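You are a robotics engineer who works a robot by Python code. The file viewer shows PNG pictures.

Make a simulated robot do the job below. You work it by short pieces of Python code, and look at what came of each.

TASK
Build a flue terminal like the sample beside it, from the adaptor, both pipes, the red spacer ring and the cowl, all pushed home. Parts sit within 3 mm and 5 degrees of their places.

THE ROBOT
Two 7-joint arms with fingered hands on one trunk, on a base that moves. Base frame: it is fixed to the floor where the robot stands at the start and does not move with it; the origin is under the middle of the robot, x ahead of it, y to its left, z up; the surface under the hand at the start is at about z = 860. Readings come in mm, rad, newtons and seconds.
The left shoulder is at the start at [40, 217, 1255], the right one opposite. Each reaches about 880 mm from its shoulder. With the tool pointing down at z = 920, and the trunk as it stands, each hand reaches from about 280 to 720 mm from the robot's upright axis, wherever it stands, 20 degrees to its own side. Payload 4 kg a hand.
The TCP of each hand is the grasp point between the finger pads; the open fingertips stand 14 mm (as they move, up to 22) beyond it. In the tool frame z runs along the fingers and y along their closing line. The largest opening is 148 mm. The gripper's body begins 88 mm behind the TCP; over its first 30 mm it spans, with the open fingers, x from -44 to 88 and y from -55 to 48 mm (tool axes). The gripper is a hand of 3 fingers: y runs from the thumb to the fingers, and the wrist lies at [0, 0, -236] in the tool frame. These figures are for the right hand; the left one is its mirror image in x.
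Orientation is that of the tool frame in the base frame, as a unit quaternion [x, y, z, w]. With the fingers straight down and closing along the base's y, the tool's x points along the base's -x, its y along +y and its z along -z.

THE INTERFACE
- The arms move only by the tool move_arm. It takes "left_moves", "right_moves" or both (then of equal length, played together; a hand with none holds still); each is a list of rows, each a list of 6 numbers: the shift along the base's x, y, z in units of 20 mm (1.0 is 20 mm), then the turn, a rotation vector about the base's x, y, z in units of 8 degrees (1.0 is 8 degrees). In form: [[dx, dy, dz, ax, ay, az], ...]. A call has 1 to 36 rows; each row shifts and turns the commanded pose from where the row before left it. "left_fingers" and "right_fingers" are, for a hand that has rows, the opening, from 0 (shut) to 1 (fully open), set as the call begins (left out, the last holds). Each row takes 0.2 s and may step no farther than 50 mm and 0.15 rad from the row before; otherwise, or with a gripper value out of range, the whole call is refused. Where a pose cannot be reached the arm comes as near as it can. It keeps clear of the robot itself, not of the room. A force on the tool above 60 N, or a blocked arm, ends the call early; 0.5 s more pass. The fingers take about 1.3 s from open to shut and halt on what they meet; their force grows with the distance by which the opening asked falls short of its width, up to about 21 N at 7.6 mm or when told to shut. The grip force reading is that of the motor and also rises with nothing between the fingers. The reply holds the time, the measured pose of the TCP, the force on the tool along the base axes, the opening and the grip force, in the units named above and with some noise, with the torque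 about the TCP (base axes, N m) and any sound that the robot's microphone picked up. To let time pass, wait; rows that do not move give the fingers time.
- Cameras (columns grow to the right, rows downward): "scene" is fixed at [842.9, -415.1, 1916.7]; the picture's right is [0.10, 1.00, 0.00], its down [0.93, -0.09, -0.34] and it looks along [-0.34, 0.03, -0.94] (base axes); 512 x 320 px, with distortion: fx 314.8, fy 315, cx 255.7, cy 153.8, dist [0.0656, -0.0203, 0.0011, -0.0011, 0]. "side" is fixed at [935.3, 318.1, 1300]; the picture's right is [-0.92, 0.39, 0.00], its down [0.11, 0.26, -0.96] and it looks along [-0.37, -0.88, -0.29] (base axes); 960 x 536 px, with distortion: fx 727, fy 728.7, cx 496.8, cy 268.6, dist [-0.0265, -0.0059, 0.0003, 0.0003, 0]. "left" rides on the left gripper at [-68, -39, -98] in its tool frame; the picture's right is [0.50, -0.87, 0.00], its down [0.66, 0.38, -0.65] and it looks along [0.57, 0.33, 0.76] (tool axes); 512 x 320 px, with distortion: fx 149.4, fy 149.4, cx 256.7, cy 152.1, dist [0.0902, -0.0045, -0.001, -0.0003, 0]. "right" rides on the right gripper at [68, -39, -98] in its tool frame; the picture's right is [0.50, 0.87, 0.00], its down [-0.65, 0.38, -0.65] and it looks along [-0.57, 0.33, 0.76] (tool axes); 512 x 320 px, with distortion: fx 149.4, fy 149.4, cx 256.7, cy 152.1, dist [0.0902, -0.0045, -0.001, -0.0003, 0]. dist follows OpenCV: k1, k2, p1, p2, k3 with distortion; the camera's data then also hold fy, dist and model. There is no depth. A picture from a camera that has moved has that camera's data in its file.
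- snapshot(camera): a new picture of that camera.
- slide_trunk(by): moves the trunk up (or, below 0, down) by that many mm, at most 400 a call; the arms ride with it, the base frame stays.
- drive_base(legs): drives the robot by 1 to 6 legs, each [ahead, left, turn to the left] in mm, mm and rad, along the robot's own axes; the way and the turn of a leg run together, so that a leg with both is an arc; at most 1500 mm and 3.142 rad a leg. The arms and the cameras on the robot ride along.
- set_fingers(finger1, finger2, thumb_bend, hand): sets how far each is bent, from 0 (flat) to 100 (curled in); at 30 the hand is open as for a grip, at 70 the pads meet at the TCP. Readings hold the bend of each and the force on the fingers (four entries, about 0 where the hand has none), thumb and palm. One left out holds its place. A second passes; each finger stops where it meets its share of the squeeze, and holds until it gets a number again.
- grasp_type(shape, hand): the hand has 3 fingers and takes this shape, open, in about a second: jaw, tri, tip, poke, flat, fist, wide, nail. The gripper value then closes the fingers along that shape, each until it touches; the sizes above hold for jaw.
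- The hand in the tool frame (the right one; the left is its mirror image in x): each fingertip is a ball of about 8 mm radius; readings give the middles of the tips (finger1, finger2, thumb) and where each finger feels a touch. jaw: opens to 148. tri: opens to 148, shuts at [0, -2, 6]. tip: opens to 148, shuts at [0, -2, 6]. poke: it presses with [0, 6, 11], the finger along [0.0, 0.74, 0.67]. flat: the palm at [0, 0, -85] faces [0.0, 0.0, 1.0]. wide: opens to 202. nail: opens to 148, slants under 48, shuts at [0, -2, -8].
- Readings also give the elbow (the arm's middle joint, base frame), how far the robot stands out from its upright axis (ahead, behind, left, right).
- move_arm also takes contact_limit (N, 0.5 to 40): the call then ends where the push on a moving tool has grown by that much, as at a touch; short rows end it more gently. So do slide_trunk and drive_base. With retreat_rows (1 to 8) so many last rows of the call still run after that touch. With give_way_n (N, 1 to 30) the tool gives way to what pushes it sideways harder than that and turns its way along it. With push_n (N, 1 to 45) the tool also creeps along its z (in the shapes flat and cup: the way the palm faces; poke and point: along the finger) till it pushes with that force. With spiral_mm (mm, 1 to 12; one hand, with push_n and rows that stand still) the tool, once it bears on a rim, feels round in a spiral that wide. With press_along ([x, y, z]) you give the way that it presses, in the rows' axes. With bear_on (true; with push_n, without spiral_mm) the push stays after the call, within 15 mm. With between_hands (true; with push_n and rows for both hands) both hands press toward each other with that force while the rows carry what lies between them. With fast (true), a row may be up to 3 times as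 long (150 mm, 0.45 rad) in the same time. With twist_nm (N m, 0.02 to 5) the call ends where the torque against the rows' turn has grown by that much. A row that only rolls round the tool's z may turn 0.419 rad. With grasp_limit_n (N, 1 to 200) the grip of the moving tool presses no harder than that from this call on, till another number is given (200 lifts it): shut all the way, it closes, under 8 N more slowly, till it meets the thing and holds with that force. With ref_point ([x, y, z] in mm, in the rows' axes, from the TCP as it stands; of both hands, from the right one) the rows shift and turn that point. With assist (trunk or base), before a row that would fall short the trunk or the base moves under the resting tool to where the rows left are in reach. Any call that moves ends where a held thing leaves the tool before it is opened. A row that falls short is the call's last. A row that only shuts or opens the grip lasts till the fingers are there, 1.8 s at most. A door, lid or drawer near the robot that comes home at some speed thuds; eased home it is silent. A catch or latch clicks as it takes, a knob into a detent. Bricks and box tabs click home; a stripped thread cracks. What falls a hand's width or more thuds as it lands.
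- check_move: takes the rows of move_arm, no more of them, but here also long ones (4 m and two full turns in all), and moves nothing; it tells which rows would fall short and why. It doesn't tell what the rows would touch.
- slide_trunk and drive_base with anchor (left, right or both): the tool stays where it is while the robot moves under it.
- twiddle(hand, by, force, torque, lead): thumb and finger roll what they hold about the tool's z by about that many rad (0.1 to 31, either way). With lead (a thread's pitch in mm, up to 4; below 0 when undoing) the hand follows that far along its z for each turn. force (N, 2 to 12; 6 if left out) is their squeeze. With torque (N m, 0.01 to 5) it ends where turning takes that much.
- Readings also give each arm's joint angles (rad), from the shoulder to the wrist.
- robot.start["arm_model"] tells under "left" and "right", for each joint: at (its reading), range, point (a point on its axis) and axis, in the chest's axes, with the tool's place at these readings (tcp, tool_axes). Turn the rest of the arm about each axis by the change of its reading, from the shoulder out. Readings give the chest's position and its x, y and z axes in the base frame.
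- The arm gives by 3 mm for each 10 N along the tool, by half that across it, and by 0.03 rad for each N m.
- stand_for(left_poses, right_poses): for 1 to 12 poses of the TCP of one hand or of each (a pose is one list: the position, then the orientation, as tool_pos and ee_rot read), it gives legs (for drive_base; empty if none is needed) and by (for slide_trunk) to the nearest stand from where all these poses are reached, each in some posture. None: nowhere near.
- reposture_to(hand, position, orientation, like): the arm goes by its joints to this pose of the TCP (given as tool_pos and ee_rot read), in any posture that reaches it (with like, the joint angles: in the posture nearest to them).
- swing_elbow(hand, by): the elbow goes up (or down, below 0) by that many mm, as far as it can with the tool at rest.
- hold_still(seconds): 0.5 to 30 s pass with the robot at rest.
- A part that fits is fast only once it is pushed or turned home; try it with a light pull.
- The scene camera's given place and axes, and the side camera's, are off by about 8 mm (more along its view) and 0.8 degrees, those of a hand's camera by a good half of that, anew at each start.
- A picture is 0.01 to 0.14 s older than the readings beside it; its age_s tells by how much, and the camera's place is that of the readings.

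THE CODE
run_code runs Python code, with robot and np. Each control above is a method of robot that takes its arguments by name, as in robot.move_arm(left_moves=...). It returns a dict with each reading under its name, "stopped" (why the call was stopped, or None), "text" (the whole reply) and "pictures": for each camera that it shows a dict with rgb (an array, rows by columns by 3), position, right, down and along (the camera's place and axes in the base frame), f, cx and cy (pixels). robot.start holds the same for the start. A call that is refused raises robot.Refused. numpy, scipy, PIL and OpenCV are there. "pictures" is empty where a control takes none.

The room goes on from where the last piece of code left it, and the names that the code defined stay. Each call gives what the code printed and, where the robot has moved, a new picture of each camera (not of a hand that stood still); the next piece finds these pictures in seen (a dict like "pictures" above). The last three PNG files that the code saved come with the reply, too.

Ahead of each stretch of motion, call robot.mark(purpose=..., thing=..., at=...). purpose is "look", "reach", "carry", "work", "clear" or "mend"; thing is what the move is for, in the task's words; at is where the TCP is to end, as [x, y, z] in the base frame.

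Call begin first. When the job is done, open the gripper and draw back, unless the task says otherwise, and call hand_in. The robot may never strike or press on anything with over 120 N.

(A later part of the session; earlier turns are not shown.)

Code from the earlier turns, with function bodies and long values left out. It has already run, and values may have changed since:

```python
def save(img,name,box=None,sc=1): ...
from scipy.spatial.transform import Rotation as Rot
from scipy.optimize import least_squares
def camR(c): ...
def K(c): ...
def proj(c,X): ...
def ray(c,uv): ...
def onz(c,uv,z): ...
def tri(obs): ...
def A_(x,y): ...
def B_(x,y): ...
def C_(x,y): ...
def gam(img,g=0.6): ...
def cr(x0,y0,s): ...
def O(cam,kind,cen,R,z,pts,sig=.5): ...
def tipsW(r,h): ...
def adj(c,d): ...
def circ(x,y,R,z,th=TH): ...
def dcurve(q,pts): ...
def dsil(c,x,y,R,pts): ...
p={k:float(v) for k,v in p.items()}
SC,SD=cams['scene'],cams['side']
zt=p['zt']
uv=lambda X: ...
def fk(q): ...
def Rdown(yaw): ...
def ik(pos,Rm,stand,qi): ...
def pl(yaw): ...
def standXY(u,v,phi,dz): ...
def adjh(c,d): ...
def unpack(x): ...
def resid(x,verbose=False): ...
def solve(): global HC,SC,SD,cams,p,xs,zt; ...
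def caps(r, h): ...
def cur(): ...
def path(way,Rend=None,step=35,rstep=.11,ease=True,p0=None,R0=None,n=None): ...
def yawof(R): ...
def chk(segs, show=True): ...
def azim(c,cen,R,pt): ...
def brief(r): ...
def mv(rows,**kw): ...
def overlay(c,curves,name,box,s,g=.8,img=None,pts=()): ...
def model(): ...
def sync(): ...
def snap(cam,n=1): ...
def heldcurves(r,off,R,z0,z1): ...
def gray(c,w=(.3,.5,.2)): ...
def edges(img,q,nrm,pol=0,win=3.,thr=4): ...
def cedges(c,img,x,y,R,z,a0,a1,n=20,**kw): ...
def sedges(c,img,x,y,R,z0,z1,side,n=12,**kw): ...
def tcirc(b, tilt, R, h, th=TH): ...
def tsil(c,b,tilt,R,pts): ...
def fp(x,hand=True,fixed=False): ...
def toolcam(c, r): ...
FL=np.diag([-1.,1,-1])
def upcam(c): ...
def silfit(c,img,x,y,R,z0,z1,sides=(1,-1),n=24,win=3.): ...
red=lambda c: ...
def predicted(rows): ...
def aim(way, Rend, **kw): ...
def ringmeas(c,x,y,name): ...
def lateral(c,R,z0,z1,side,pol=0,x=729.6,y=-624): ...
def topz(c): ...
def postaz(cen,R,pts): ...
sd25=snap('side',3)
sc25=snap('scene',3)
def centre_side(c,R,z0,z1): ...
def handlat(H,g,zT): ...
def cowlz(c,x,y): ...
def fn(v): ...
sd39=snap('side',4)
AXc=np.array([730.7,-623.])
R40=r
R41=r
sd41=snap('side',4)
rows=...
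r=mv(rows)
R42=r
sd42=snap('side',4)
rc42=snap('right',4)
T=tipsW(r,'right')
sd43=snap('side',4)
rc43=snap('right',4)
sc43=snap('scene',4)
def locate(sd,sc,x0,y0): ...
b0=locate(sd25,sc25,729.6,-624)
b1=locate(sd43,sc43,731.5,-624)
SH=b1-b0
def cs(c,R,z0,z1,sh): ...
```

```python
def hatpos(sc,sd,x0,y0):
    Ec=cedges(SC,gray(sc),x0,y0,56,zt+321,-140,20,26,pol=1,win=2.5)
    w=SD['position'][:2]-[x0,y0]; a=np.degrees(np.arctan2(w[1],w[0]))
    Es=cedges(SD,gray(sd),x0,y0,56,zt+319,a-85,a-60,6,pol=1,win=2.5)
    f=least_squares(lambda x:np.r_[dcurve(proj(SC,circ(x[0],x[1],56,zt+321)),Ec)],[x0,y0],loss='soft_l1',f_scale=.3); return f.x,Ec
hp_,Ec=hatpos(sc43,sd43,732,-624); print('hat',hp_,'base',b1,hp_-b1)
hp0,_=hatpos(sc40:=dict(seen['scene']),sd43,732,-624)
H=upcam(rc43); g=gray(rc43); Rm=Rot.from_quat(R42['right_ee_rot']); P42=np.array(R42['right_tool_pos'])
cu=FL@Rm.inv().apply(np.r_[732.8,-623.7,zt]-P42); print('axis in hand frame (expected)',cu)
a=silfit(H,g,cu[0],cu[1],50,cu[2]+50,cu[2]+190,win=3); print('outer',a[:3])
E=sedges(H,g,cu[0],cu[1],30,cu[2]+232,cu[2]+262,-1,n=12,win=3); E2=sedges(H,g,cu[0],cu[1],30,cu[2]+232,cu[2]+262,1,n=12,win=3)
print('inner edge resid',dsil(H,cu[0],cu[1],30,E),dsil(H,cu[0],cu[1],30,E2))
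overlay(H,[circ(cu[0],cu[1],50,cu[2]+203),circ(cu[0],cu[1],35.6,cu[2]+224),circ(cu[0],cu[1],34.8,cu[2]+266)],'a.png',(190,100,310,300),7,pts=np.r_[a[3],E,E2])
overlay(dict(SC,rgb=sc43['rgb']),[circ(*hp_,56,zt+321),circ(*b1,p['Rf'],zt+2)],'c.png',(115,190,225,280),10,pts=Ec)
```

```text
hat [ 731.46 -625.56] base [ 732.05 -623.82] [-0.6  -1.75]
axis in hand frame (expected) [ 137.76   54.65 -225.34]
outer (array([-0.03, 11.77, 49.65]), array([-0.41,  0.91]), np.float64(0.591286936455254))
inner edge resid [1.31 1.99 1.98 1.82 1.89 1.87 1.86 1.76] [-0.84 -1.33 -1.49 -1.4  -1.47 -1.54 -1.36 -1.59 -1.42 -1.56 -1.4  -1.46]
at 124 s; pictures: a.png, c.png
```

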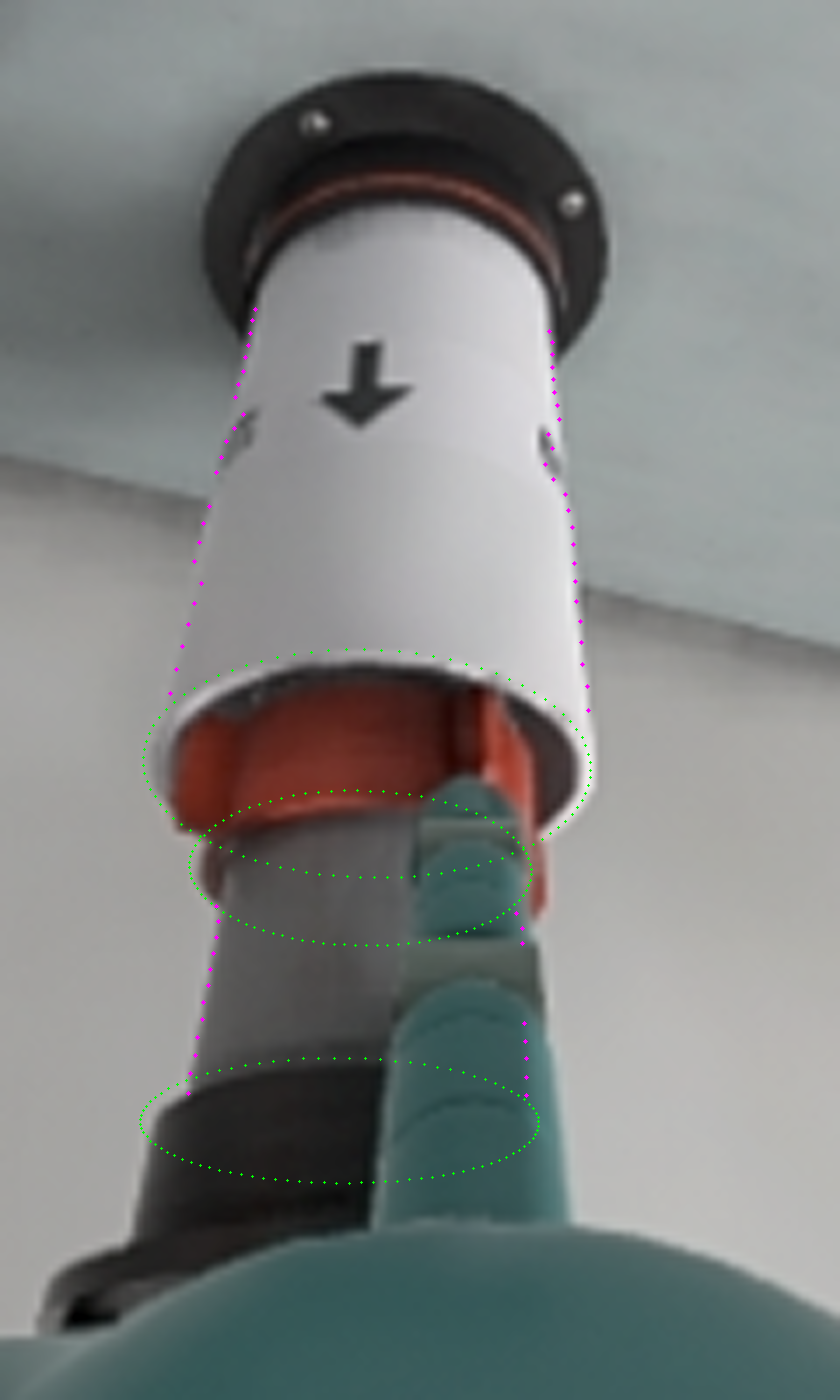

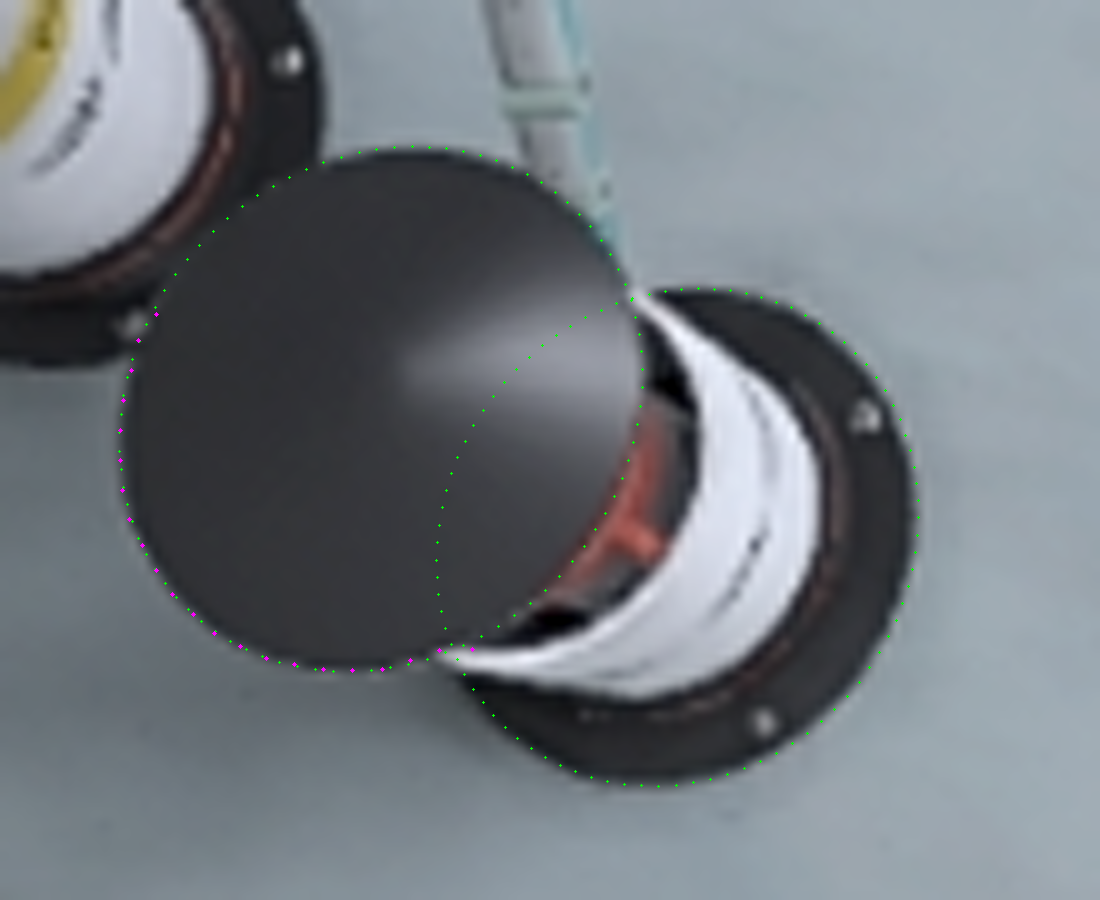

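```python
k=cr(200,180,12)
E1=cedges(H,g,cu[0]-.5,cu[1]+1.5,46.6,cu[2]+203,210-75,210+70,26,pol=1,win=2.5)
E1b=np.r_[sedges(H,g,cu[0],cu[1]+1.5,50,cu[2]+150,cu[2]+200,1,n=8,win=2.5),sedges(H,g,cu[0],cu[1]+1.5,50,cu[2]+150,cu[2]+200,-1,n=8,win=2.5)]
f=least_squares(lambda x:np.r_[dcurve(proj(H,circ(x[0],x[1],46.6,x[2])),E1),dsil(H,x[0],x[1],49.7,E1b),(x[2]-cu[2]-203)*1],[cu[0],cu[1],cu[2]+203],loss='soft_l1',f_scale=.3); print(f.x,cu+[0,0,203],f.fun.std())
cen=f.x[:2]; 
for q in k((720,260),(718,330)):
    d=ray(H,q)[0]; o=H['position']; w=o[:2]-cen; a=d[:2]@d[:2]; b=2*w@d[:2]; cc=w@w-45.5**2; t=(-b-np.sqrt(b*b-4*a*cc))/(2*a); X=o+t*d
    az=np.degrees(np.arctan2(X[1]-cen[1],X[0]-cen[0])); print('lug az (base)',az-30.5,'z',X[2]-f.x[2]+203)
tipU=FL@np.array(R42['right_fingertips'][1]); print('tip',tipU)
az=np.radians(az); want=cen+39.5*np.array([np.cos(az),np.sin(az)]); dlt=Rot.from_euler('z',-30.5,degrees=True).apply(np.r_[want-tipU[:2],0]); print('move',dlt,'tip above ring',tipU[2]-(f.x[2]+21))
```

```text
[138.9   56.94 -22.95] [137.76  54.65 -22.34] 0.4072148277612278
lug az (base) 145.65899116975768 z 208.57285357069475
lug az (base) 146.24393551721724 z 217.38901868891924
tip [92.  52.6  7.8]
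move [9.77 1.88 0.  ] tip above ring 9.751629356201008
at 124 s; pictures: none, as the robot has not moved
```

```python
r=mv([[3.5/20,1.05/20,.8/20,0,0,0],[3.5/20,1.05/20,0,0,0,0]]); R44=r
sd44=snap('side',4); rc44=snap('right',4); T=tipsW(r,'right'); AXc=np.array([732.8,-623.7]); print(T[1][:2]-AXc,T[1][2]-zt)
overlay(dict(SD,rgb=sd44['rgb']),[],'b.png',(360,190,420,245),18,pts=proj(SD,T))
overlay(upcam(rc44),[],'a.png',(220,185,290,245),16,pts=proj(upcam(rc44),np.array(r['right_fingertips'])@FL))
```

```text
stopped None | t 124.7 pos [591.2, -599.5, 1086.6] yaw -30.5 ztilt(mrad) [4.  7.2] F [-0.7, 1.1, 0.1] M [0.01, -0.02, 0.02] gap 202.0 gripF 0.0
   q [0.637, 2.246, -1.292, 2.0, -1.496, 1.063, 2.096] elbow [358.4, -636.9, 1482.3] chest [150.4, -158.1, 1313.7] ff [0.0, 0.0, 0.1, 0.0, 0.1, 0.0] tips [[95.7, 55.5, -11.8], [-92.0, 52.6, -7.8], [0.0, -108.9, -14.1]]
   >> right joints allow a turn about the tool's z of: [0.873, -5.061]
[-35.67  22.79] 234.25250907960822
at 125 s; pictures: scene, right, side, b.png, a.png
```

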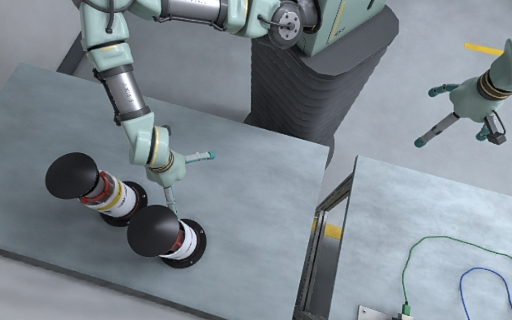

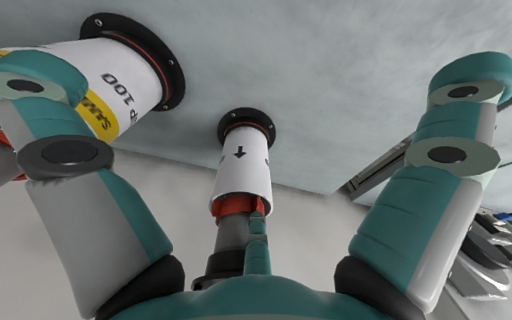

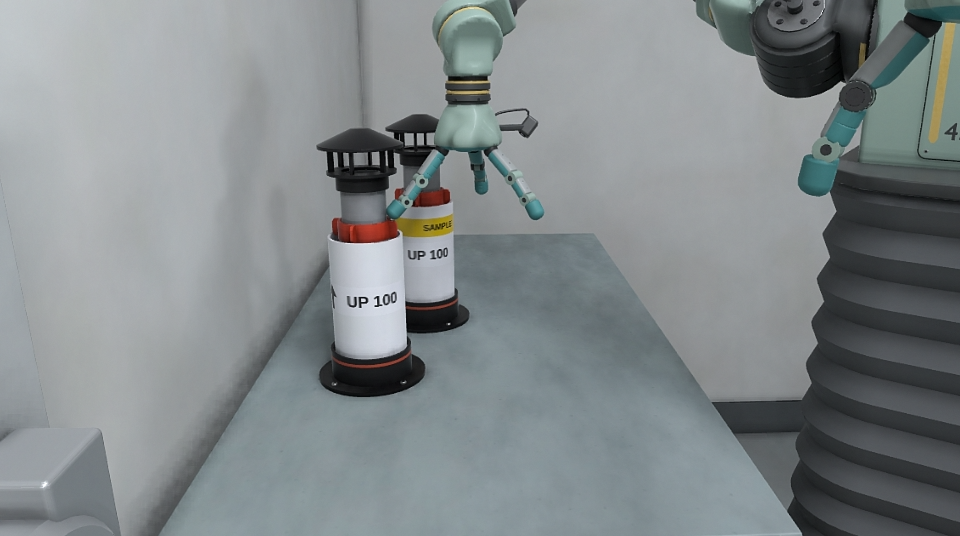

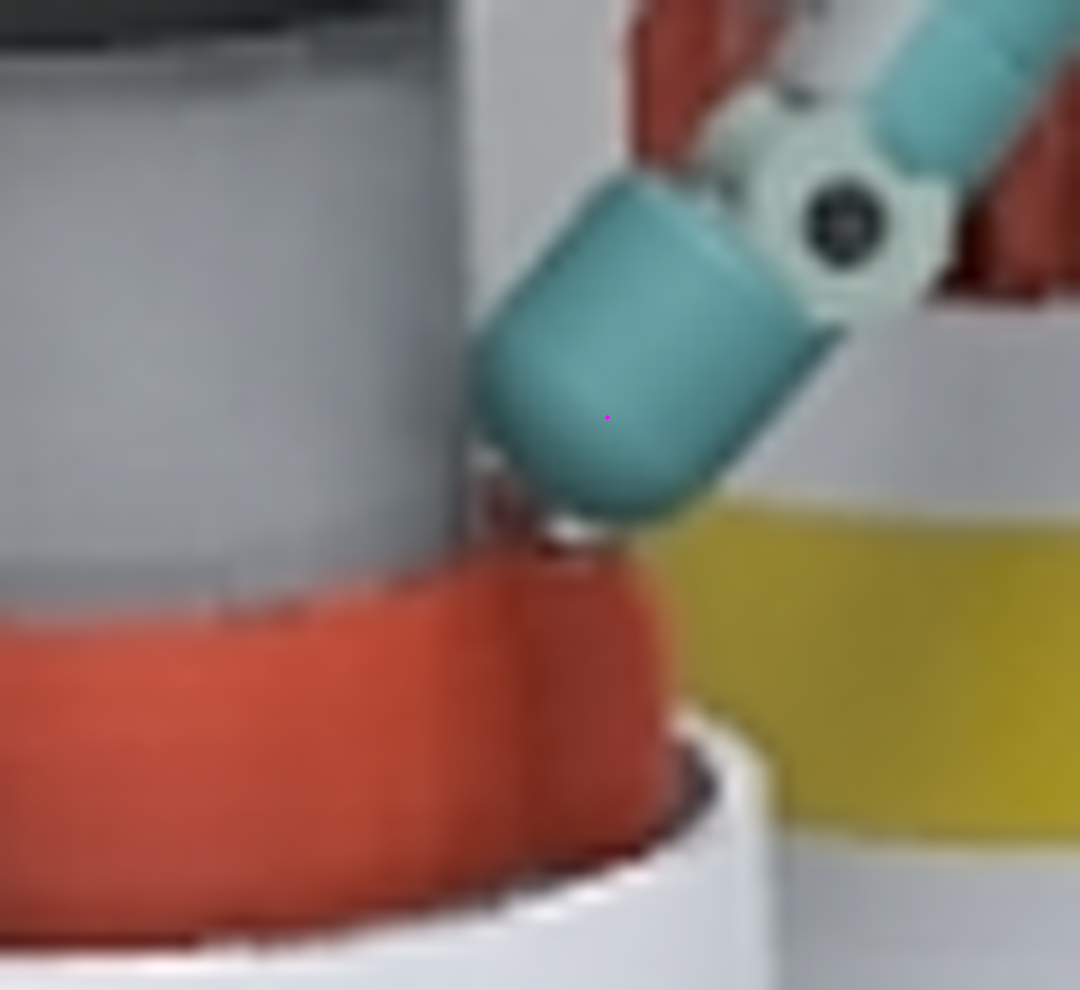

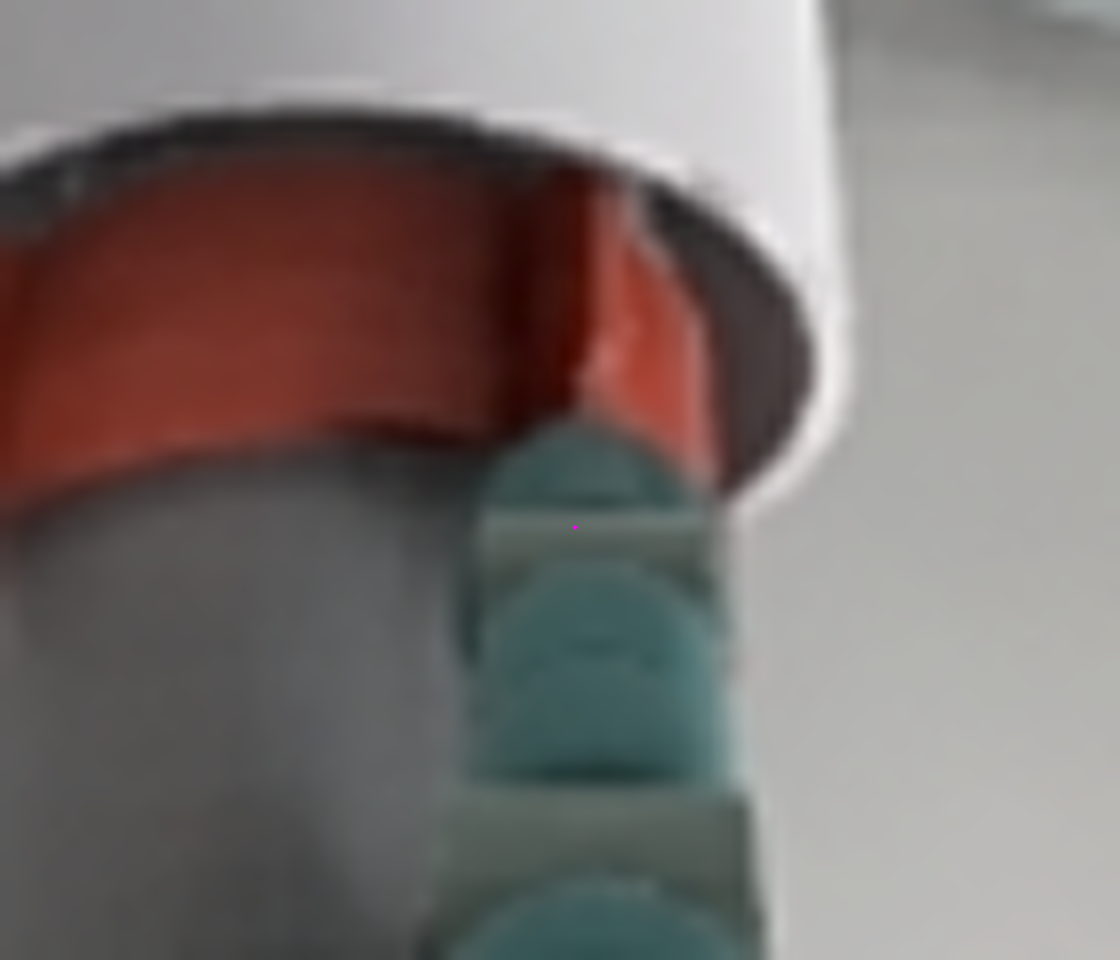

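```python
r=mv([[-.5/20,-1.4/20,0,0,0,0]],right_fingers=1.0); R45=r; print(r['right_bend'],R44['right_bend'],R41['right_bend'],R40['right_bend'])
sd45=snap('side',4); rc45=snap('right',4); T=tipsW(r,'right'); print(T[1][:2]-AXc,T[1][2]-zt)
overlay(dict(SD,rgb=sd45['rgb']),[],'b.png',(360,190,420,245),18,pts=proj(SD,T))
overlay(upcam(rc45),[],'a.png',(220,185,290,245),16,pts=proj(upcam(rc45),np.array(r['right_fingertips'])@FL))
```

```text
stopped None | t 125.2 pos [589.5, -599.6, 1086.6] yaw -30.5 ztilt(mrad) [4.  7.2] F [0.7, -0.2, -0.6] M [-0.01, 0.03, 0.0] gap 202.0 gripF 0.1
   q [0.639, 2.251, -1.297, 2.0, -1.494, 1.061, 2.091] elbow [360.3, -639.4, 1485.1] chest [150.4, -158.1, 1313.7] ff [0.0, 0.0, 0.0, 0.0, 0.0, 0.0] tips [[95.7, 55.5, -11.8], [-92.0, 52.6, -7.8], [0.0, -108.9, -14.1]]
   >> right joints allow a turn about the tool's z of: [0.873, -5.061]
[4.0, 7.0, 0.0] [4.0, 7.0, 0.0] [4.0, 3.0, 0.0] [4.0, 6.0, 0.0]
[-37.37  22.69] 234.25250907960822
at 125 s; pictures: scene, side, b.png, a.png
```

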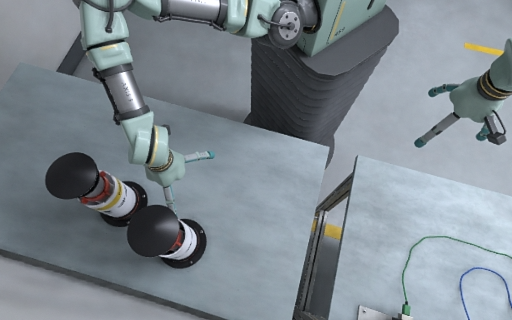

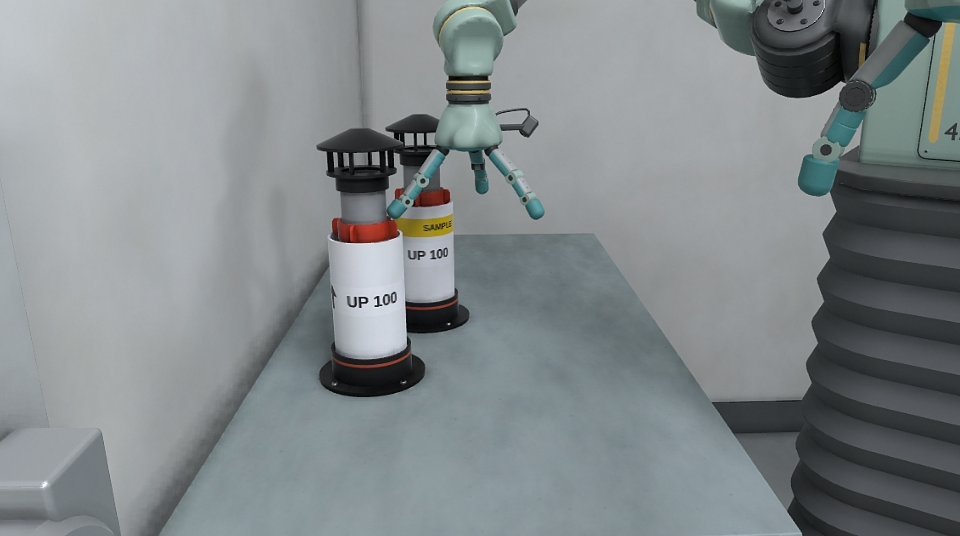

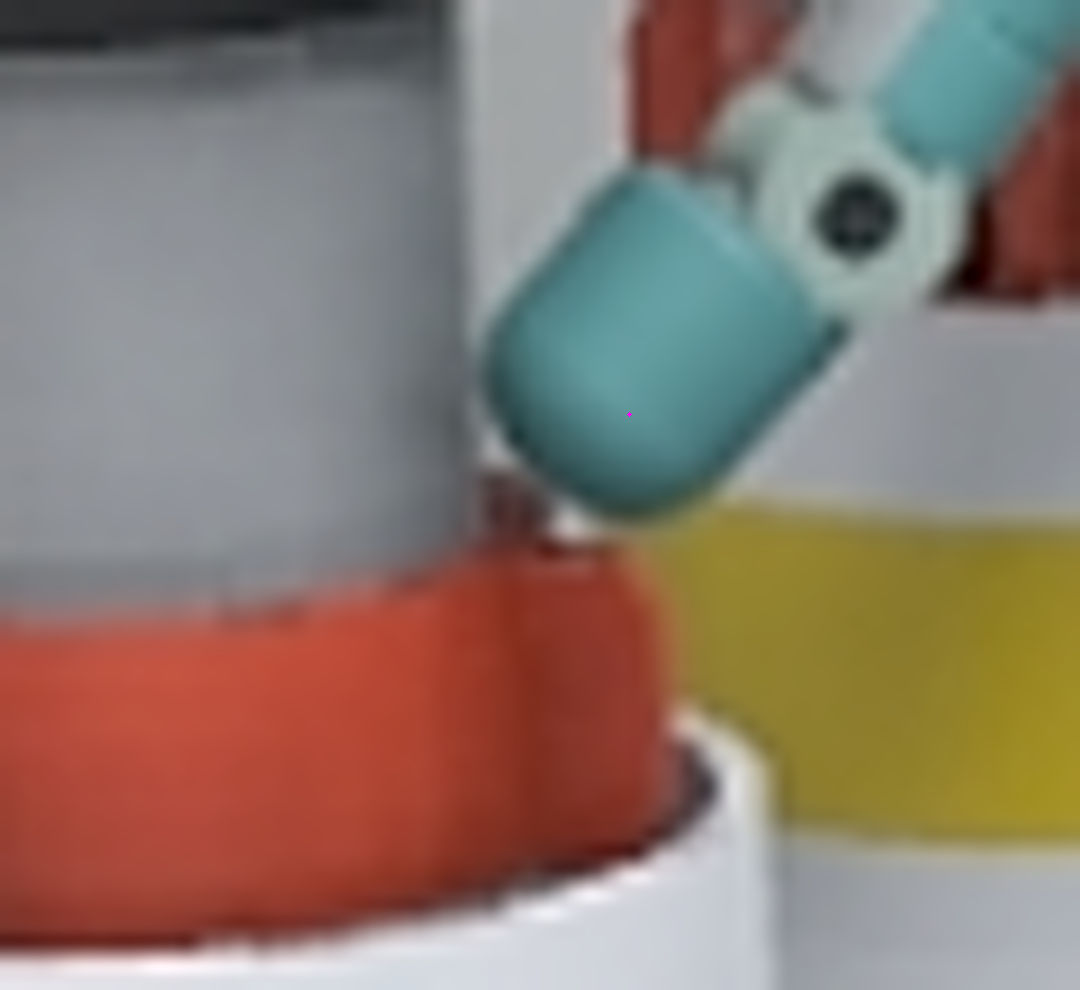

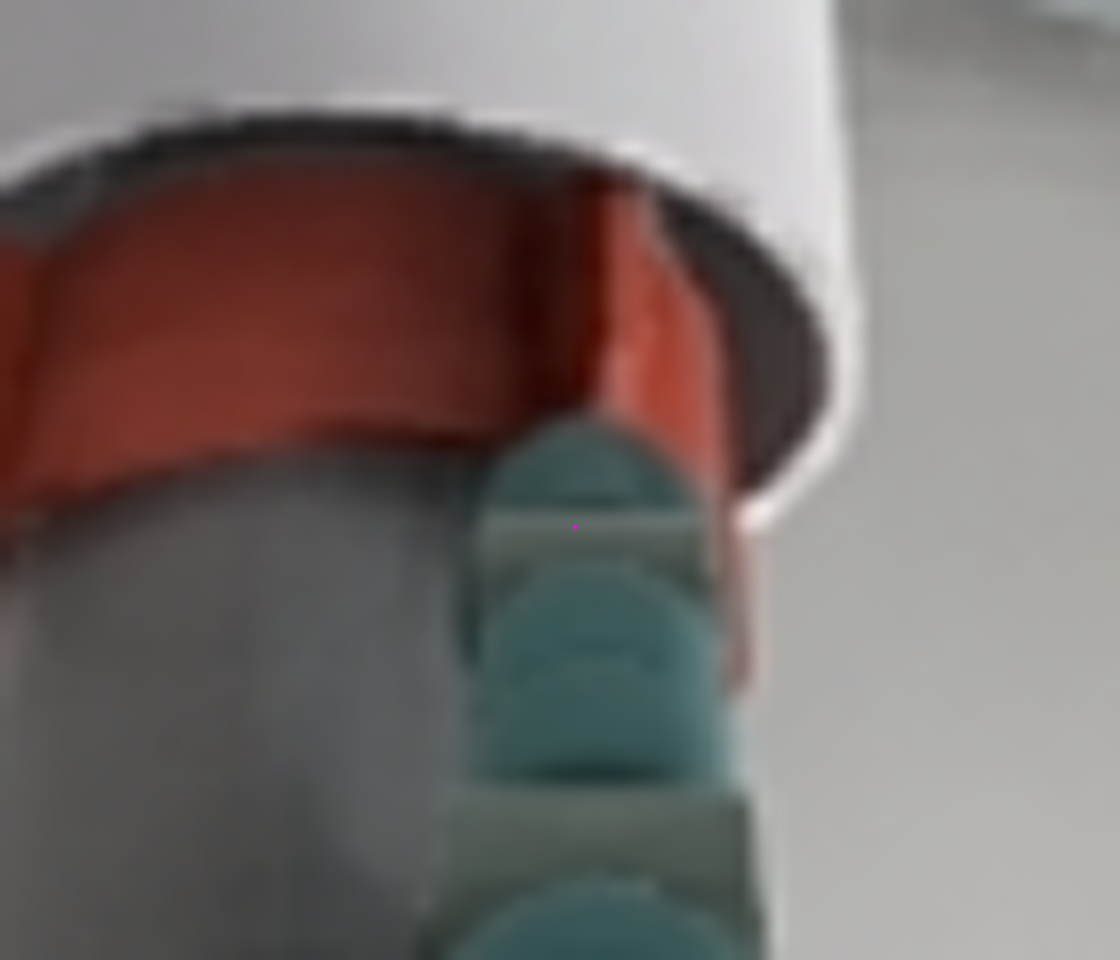

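```python
r=mv([[2.2/20,-.2/20,-.3/20,0,0,0],[1.7/20,-.1/20,-1./20,0,0,0],[0,0,-1.5/20,0,0,0],[-.6/20,0,-1.3/20,0,0,0],[-.6/20,0,-1.3/20,0,0,0]]+[[0]*6]*3); R46=r; print(r['right_bend'])
def look(r):
    global sdn
    sdn=snap('side',3); rcn=snap('right',3); T=tipsW(r,'right'); print('tip',T[1][:2]-AXc,T[1][2]-zt)
    print('outer',cs(sdn,50,zt+160,zt+195,SH),'collar',cs(sdn,34.8,zt+269,zt+280,SH),'collar z %.2f'%cowlz(sdn,729.6+SH[0],-624+SH[1])); ringmeas(sdn,729.6+SH[0],-624+SH[1],'ring')
    overlay(dict(SD,rgb=sdn['rgb']),[],'b.png',(325,185,420,250),12,pts=proj(SD,T))
    overlay(upcam(rcn),[],'a.png',(205,185,290,245),11)
look(r)
```

```text
stopped None | t 127.6 pos [592.8, -600.2, 1082.4] yaw -30.4 ztilt(mrad) [2.1 7.7] F [0.3, -0.1, 0.0] M [0.01, 0.0, 0.03] gap 202.0 gripF 0.1
   q [0.635, 2.238, -1.3, 1.991, -1.497, 1.054, 2.096] elbow [363.8, -637.0, 1480.7] chest [150.1, -157.9, 1313.7] ff [0.1, 0.3, 0.1, 0.0, 0.0, 0.1] tips [[95.7, 55.5, -11.8], [-96.7, 57.2, -13.4], [0.0, -108.9, -14.1]]
   >> right_mean force: [-0.68, 0.46, 0.49]
   >> right joints allow a turn about the tool's z of: [0.873, -5.061]
[4.0, 0.0, 0.0]
tip [-27.68  23.84] 235.47371361524324
outer 0.03 collar -2.71 collar z 266.35
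ring ring top 224.37 rim 203.02 diff 21.35
at 128 s; pictures: scene, right, side, b.png, a.png
```

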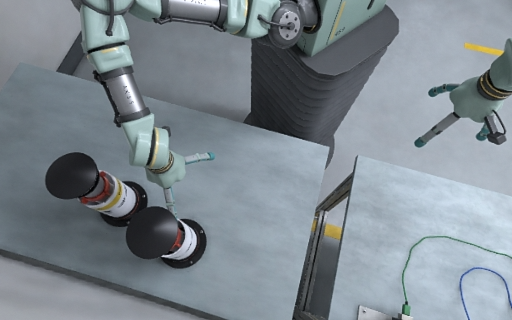

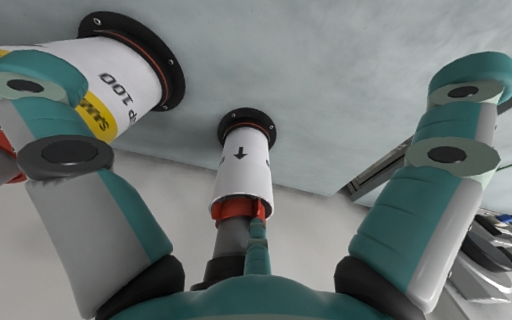

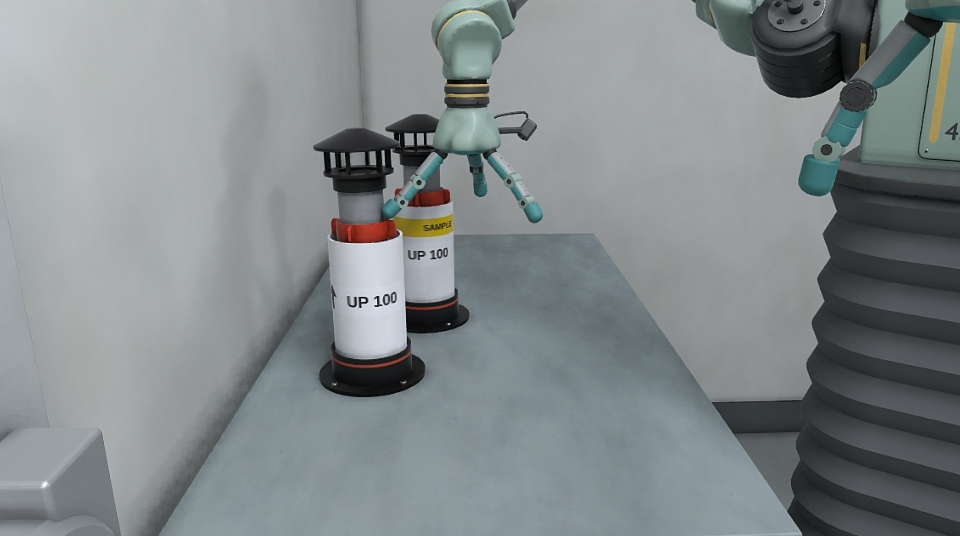

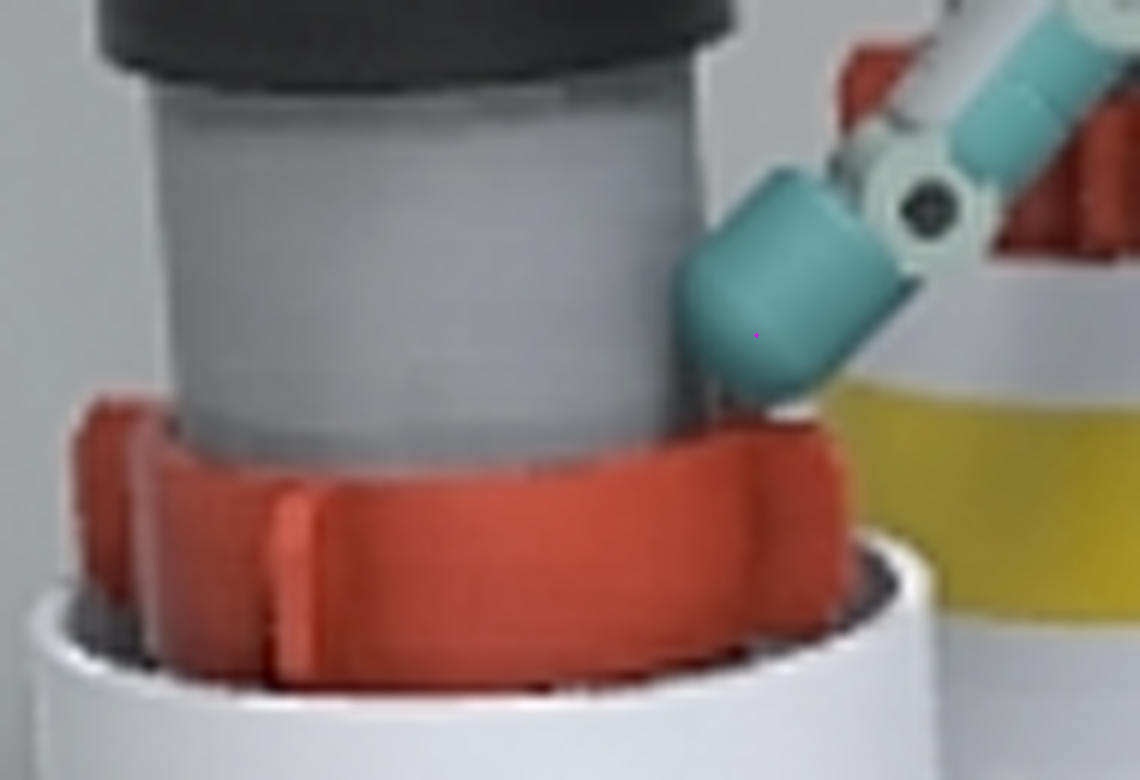

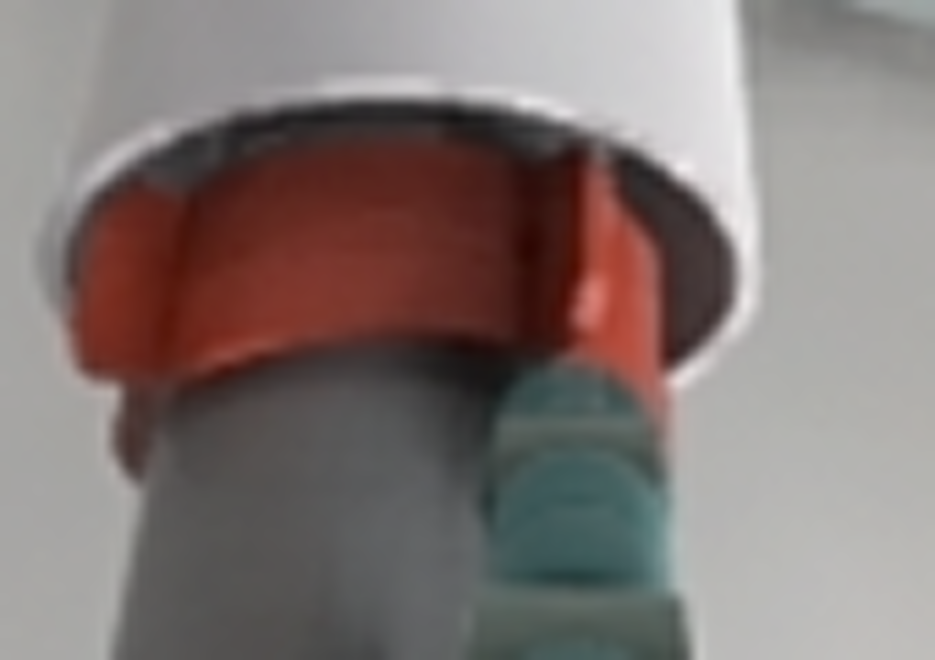

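```python
r=mv([[-2.3/20,-.6/20,0,0,0,0],[-2.2/20,-.6/20,-.5/20,0,0,0]]+[[0,0,-1.3/20,0,0,0]]*3+[[0]*6]*3); R47=r; print(r['right_bend']); look(r)
```

```text
stopped None | t 129.8 pos [589.0, -602.9, 1078.0] yaw -30.2 ztilt(mrad) [1.6 5.8] F [-3.0, 2.2, -1.3] M [-0.03, 0.05, 0.13] gap 202.0 gripF 0.0
   q [0.658, 2.234, -1.326, 1.998, -1.517, 1.049, 2.1] elbow [358.9, -640.5, 1478.5] chest [150.1, -158.7, 1314.5] ff [0.0, 2.3, 0.1, 0.1, 0.0, 0.0] tips [[95.7, 55.5, -11.8], [-100.3, 57.4, -16.9], [0.0, -108.9, -14.1]]
   >> right_mean force: [-1.75, 0.94, -0.3]
   >> right_touch: [-, [-111.4, 58.7, -17.0], -]
   >> right joints allow a turn about the tool's z of: [0.873, -5.061]
[4.0, 0.0, 0.0]
tip [-28.27  19.94] 234.51099294584083
outer -0.33 collar -2.65 collar z 267.34
ring ring top 227.41 rim 202.90 diff 24.50
at 130 s; pictures: scene, right, side, b.png, a.png
```

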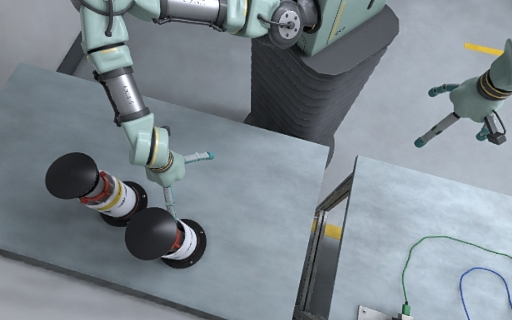

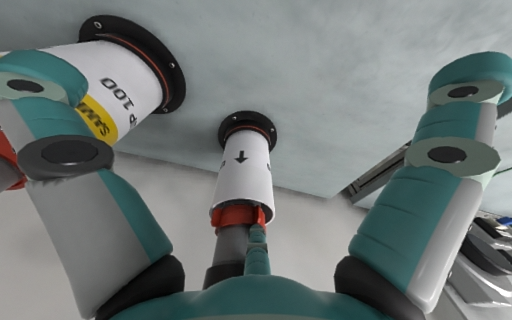

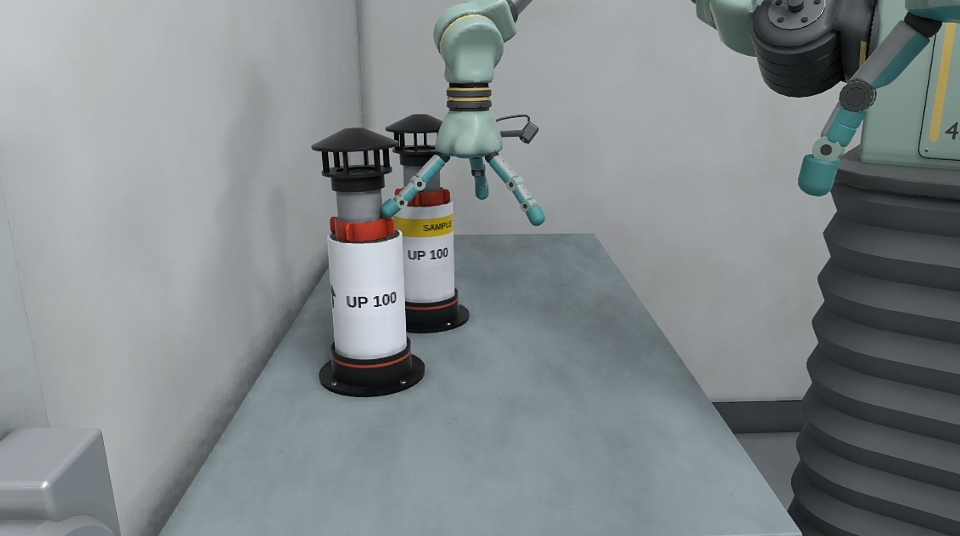

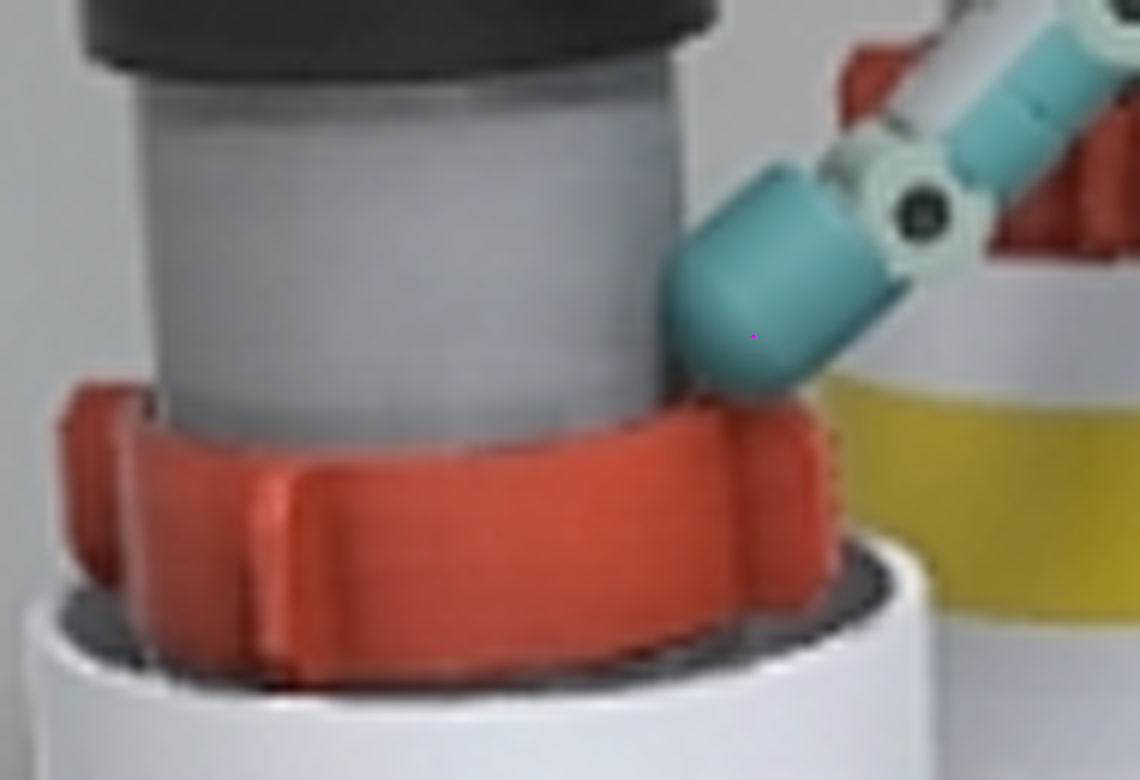

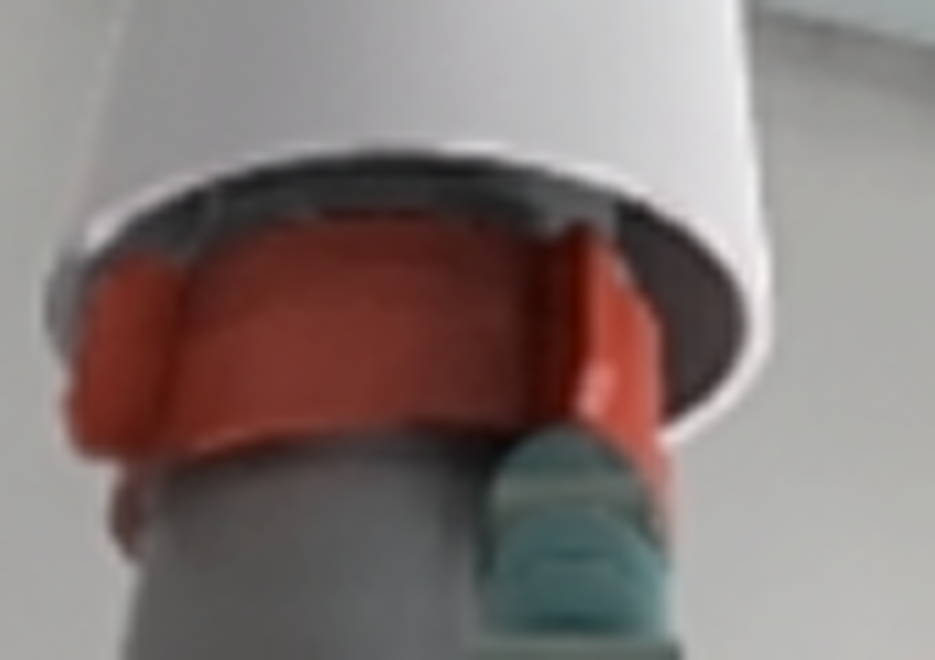

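```python
sd=snap('side',3); sc=snap('scene',3); rc=snap('right',3)
save(gam(sd['rgb'],.8),'a.png',(150,80,650,420),2.5)
save(gam(sc['rgb'],.8),'b.png',None,2.5)
save(gam(rc['rgb'],.8),'c.png',None,2.5)
print(robot.start['text'] if 'text' in robot.start else robot.start.keys())
```

```text
time: 0.0
left_tool_pos: [451.0, -28.2, 1169.0]
left_ee_rot: [0.0, 1.0, 0.001, -0.002]
left_ft_force: [0.4, 0.1, 0.1]
left_moment: [-0.01, 0.01, 0.01]
left_finger_gap: 147.9
left_finger_force: 0.1
left_shape: jaw
left_bend: [30.0, 30.0, 30.0]
left_finger forces: [0.0, 0.1, 0.0, 0.0, 0.1, 0.1]
left_fingertips: [[-70.6, 41.1, 6.2], [70.8, 40.7, 6.1], [-0.2, -81.7, 5.8]]
left_joint angles: [1.874, 0.159, -1.496, 1.592, -1.97, 2.072, -0.81]
left_elbow: [388.5, 245.0, 1365.0]
right_tool_pos: [383.8, -472.0, 1204.1]
right_ee_rot: [0.001, 1.0, 0.001, 0.0]
right_ft_force: [0.8, 0.8, -0.4]
right_moment: [0.0, -0.02, 0.0]
right_finger_gap: 147.8
right_finger_force: 0.1
right_shape: jaw
right_bend: [30.0, 30.0, 30.0]
right_finger forces: [0.0, 0.0, 0.0, 0.0, 0.0, 0.0]
right_fingertips: [[71.4, 40.8, 5.5], [-70.6, 40.8, 6.0], [0.1, -81.9, 5.8]]
right_joint angles: [-0.243, 2.037, 0.405, 1.754, -1.745, 1.962, 1.274]
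right_elbow: [111.0, -537.4, 1418.2]
trunk travel left (down, up): [-425.0, 81.0]
robot x, y, heading: [5.0, -0.4, 0.001]
stands out: [547.0, 276.0, 300.0, 616.0]
chest position: [5.0, -2.0, 1254.2]
chest axes: [[1.0, 0.0, -0.0039], [0.0, 1.0, 0.0021], [0.0039, -0.0021, 1.0]]
at 130 s; pictures: a.png, b.png, c.png
```

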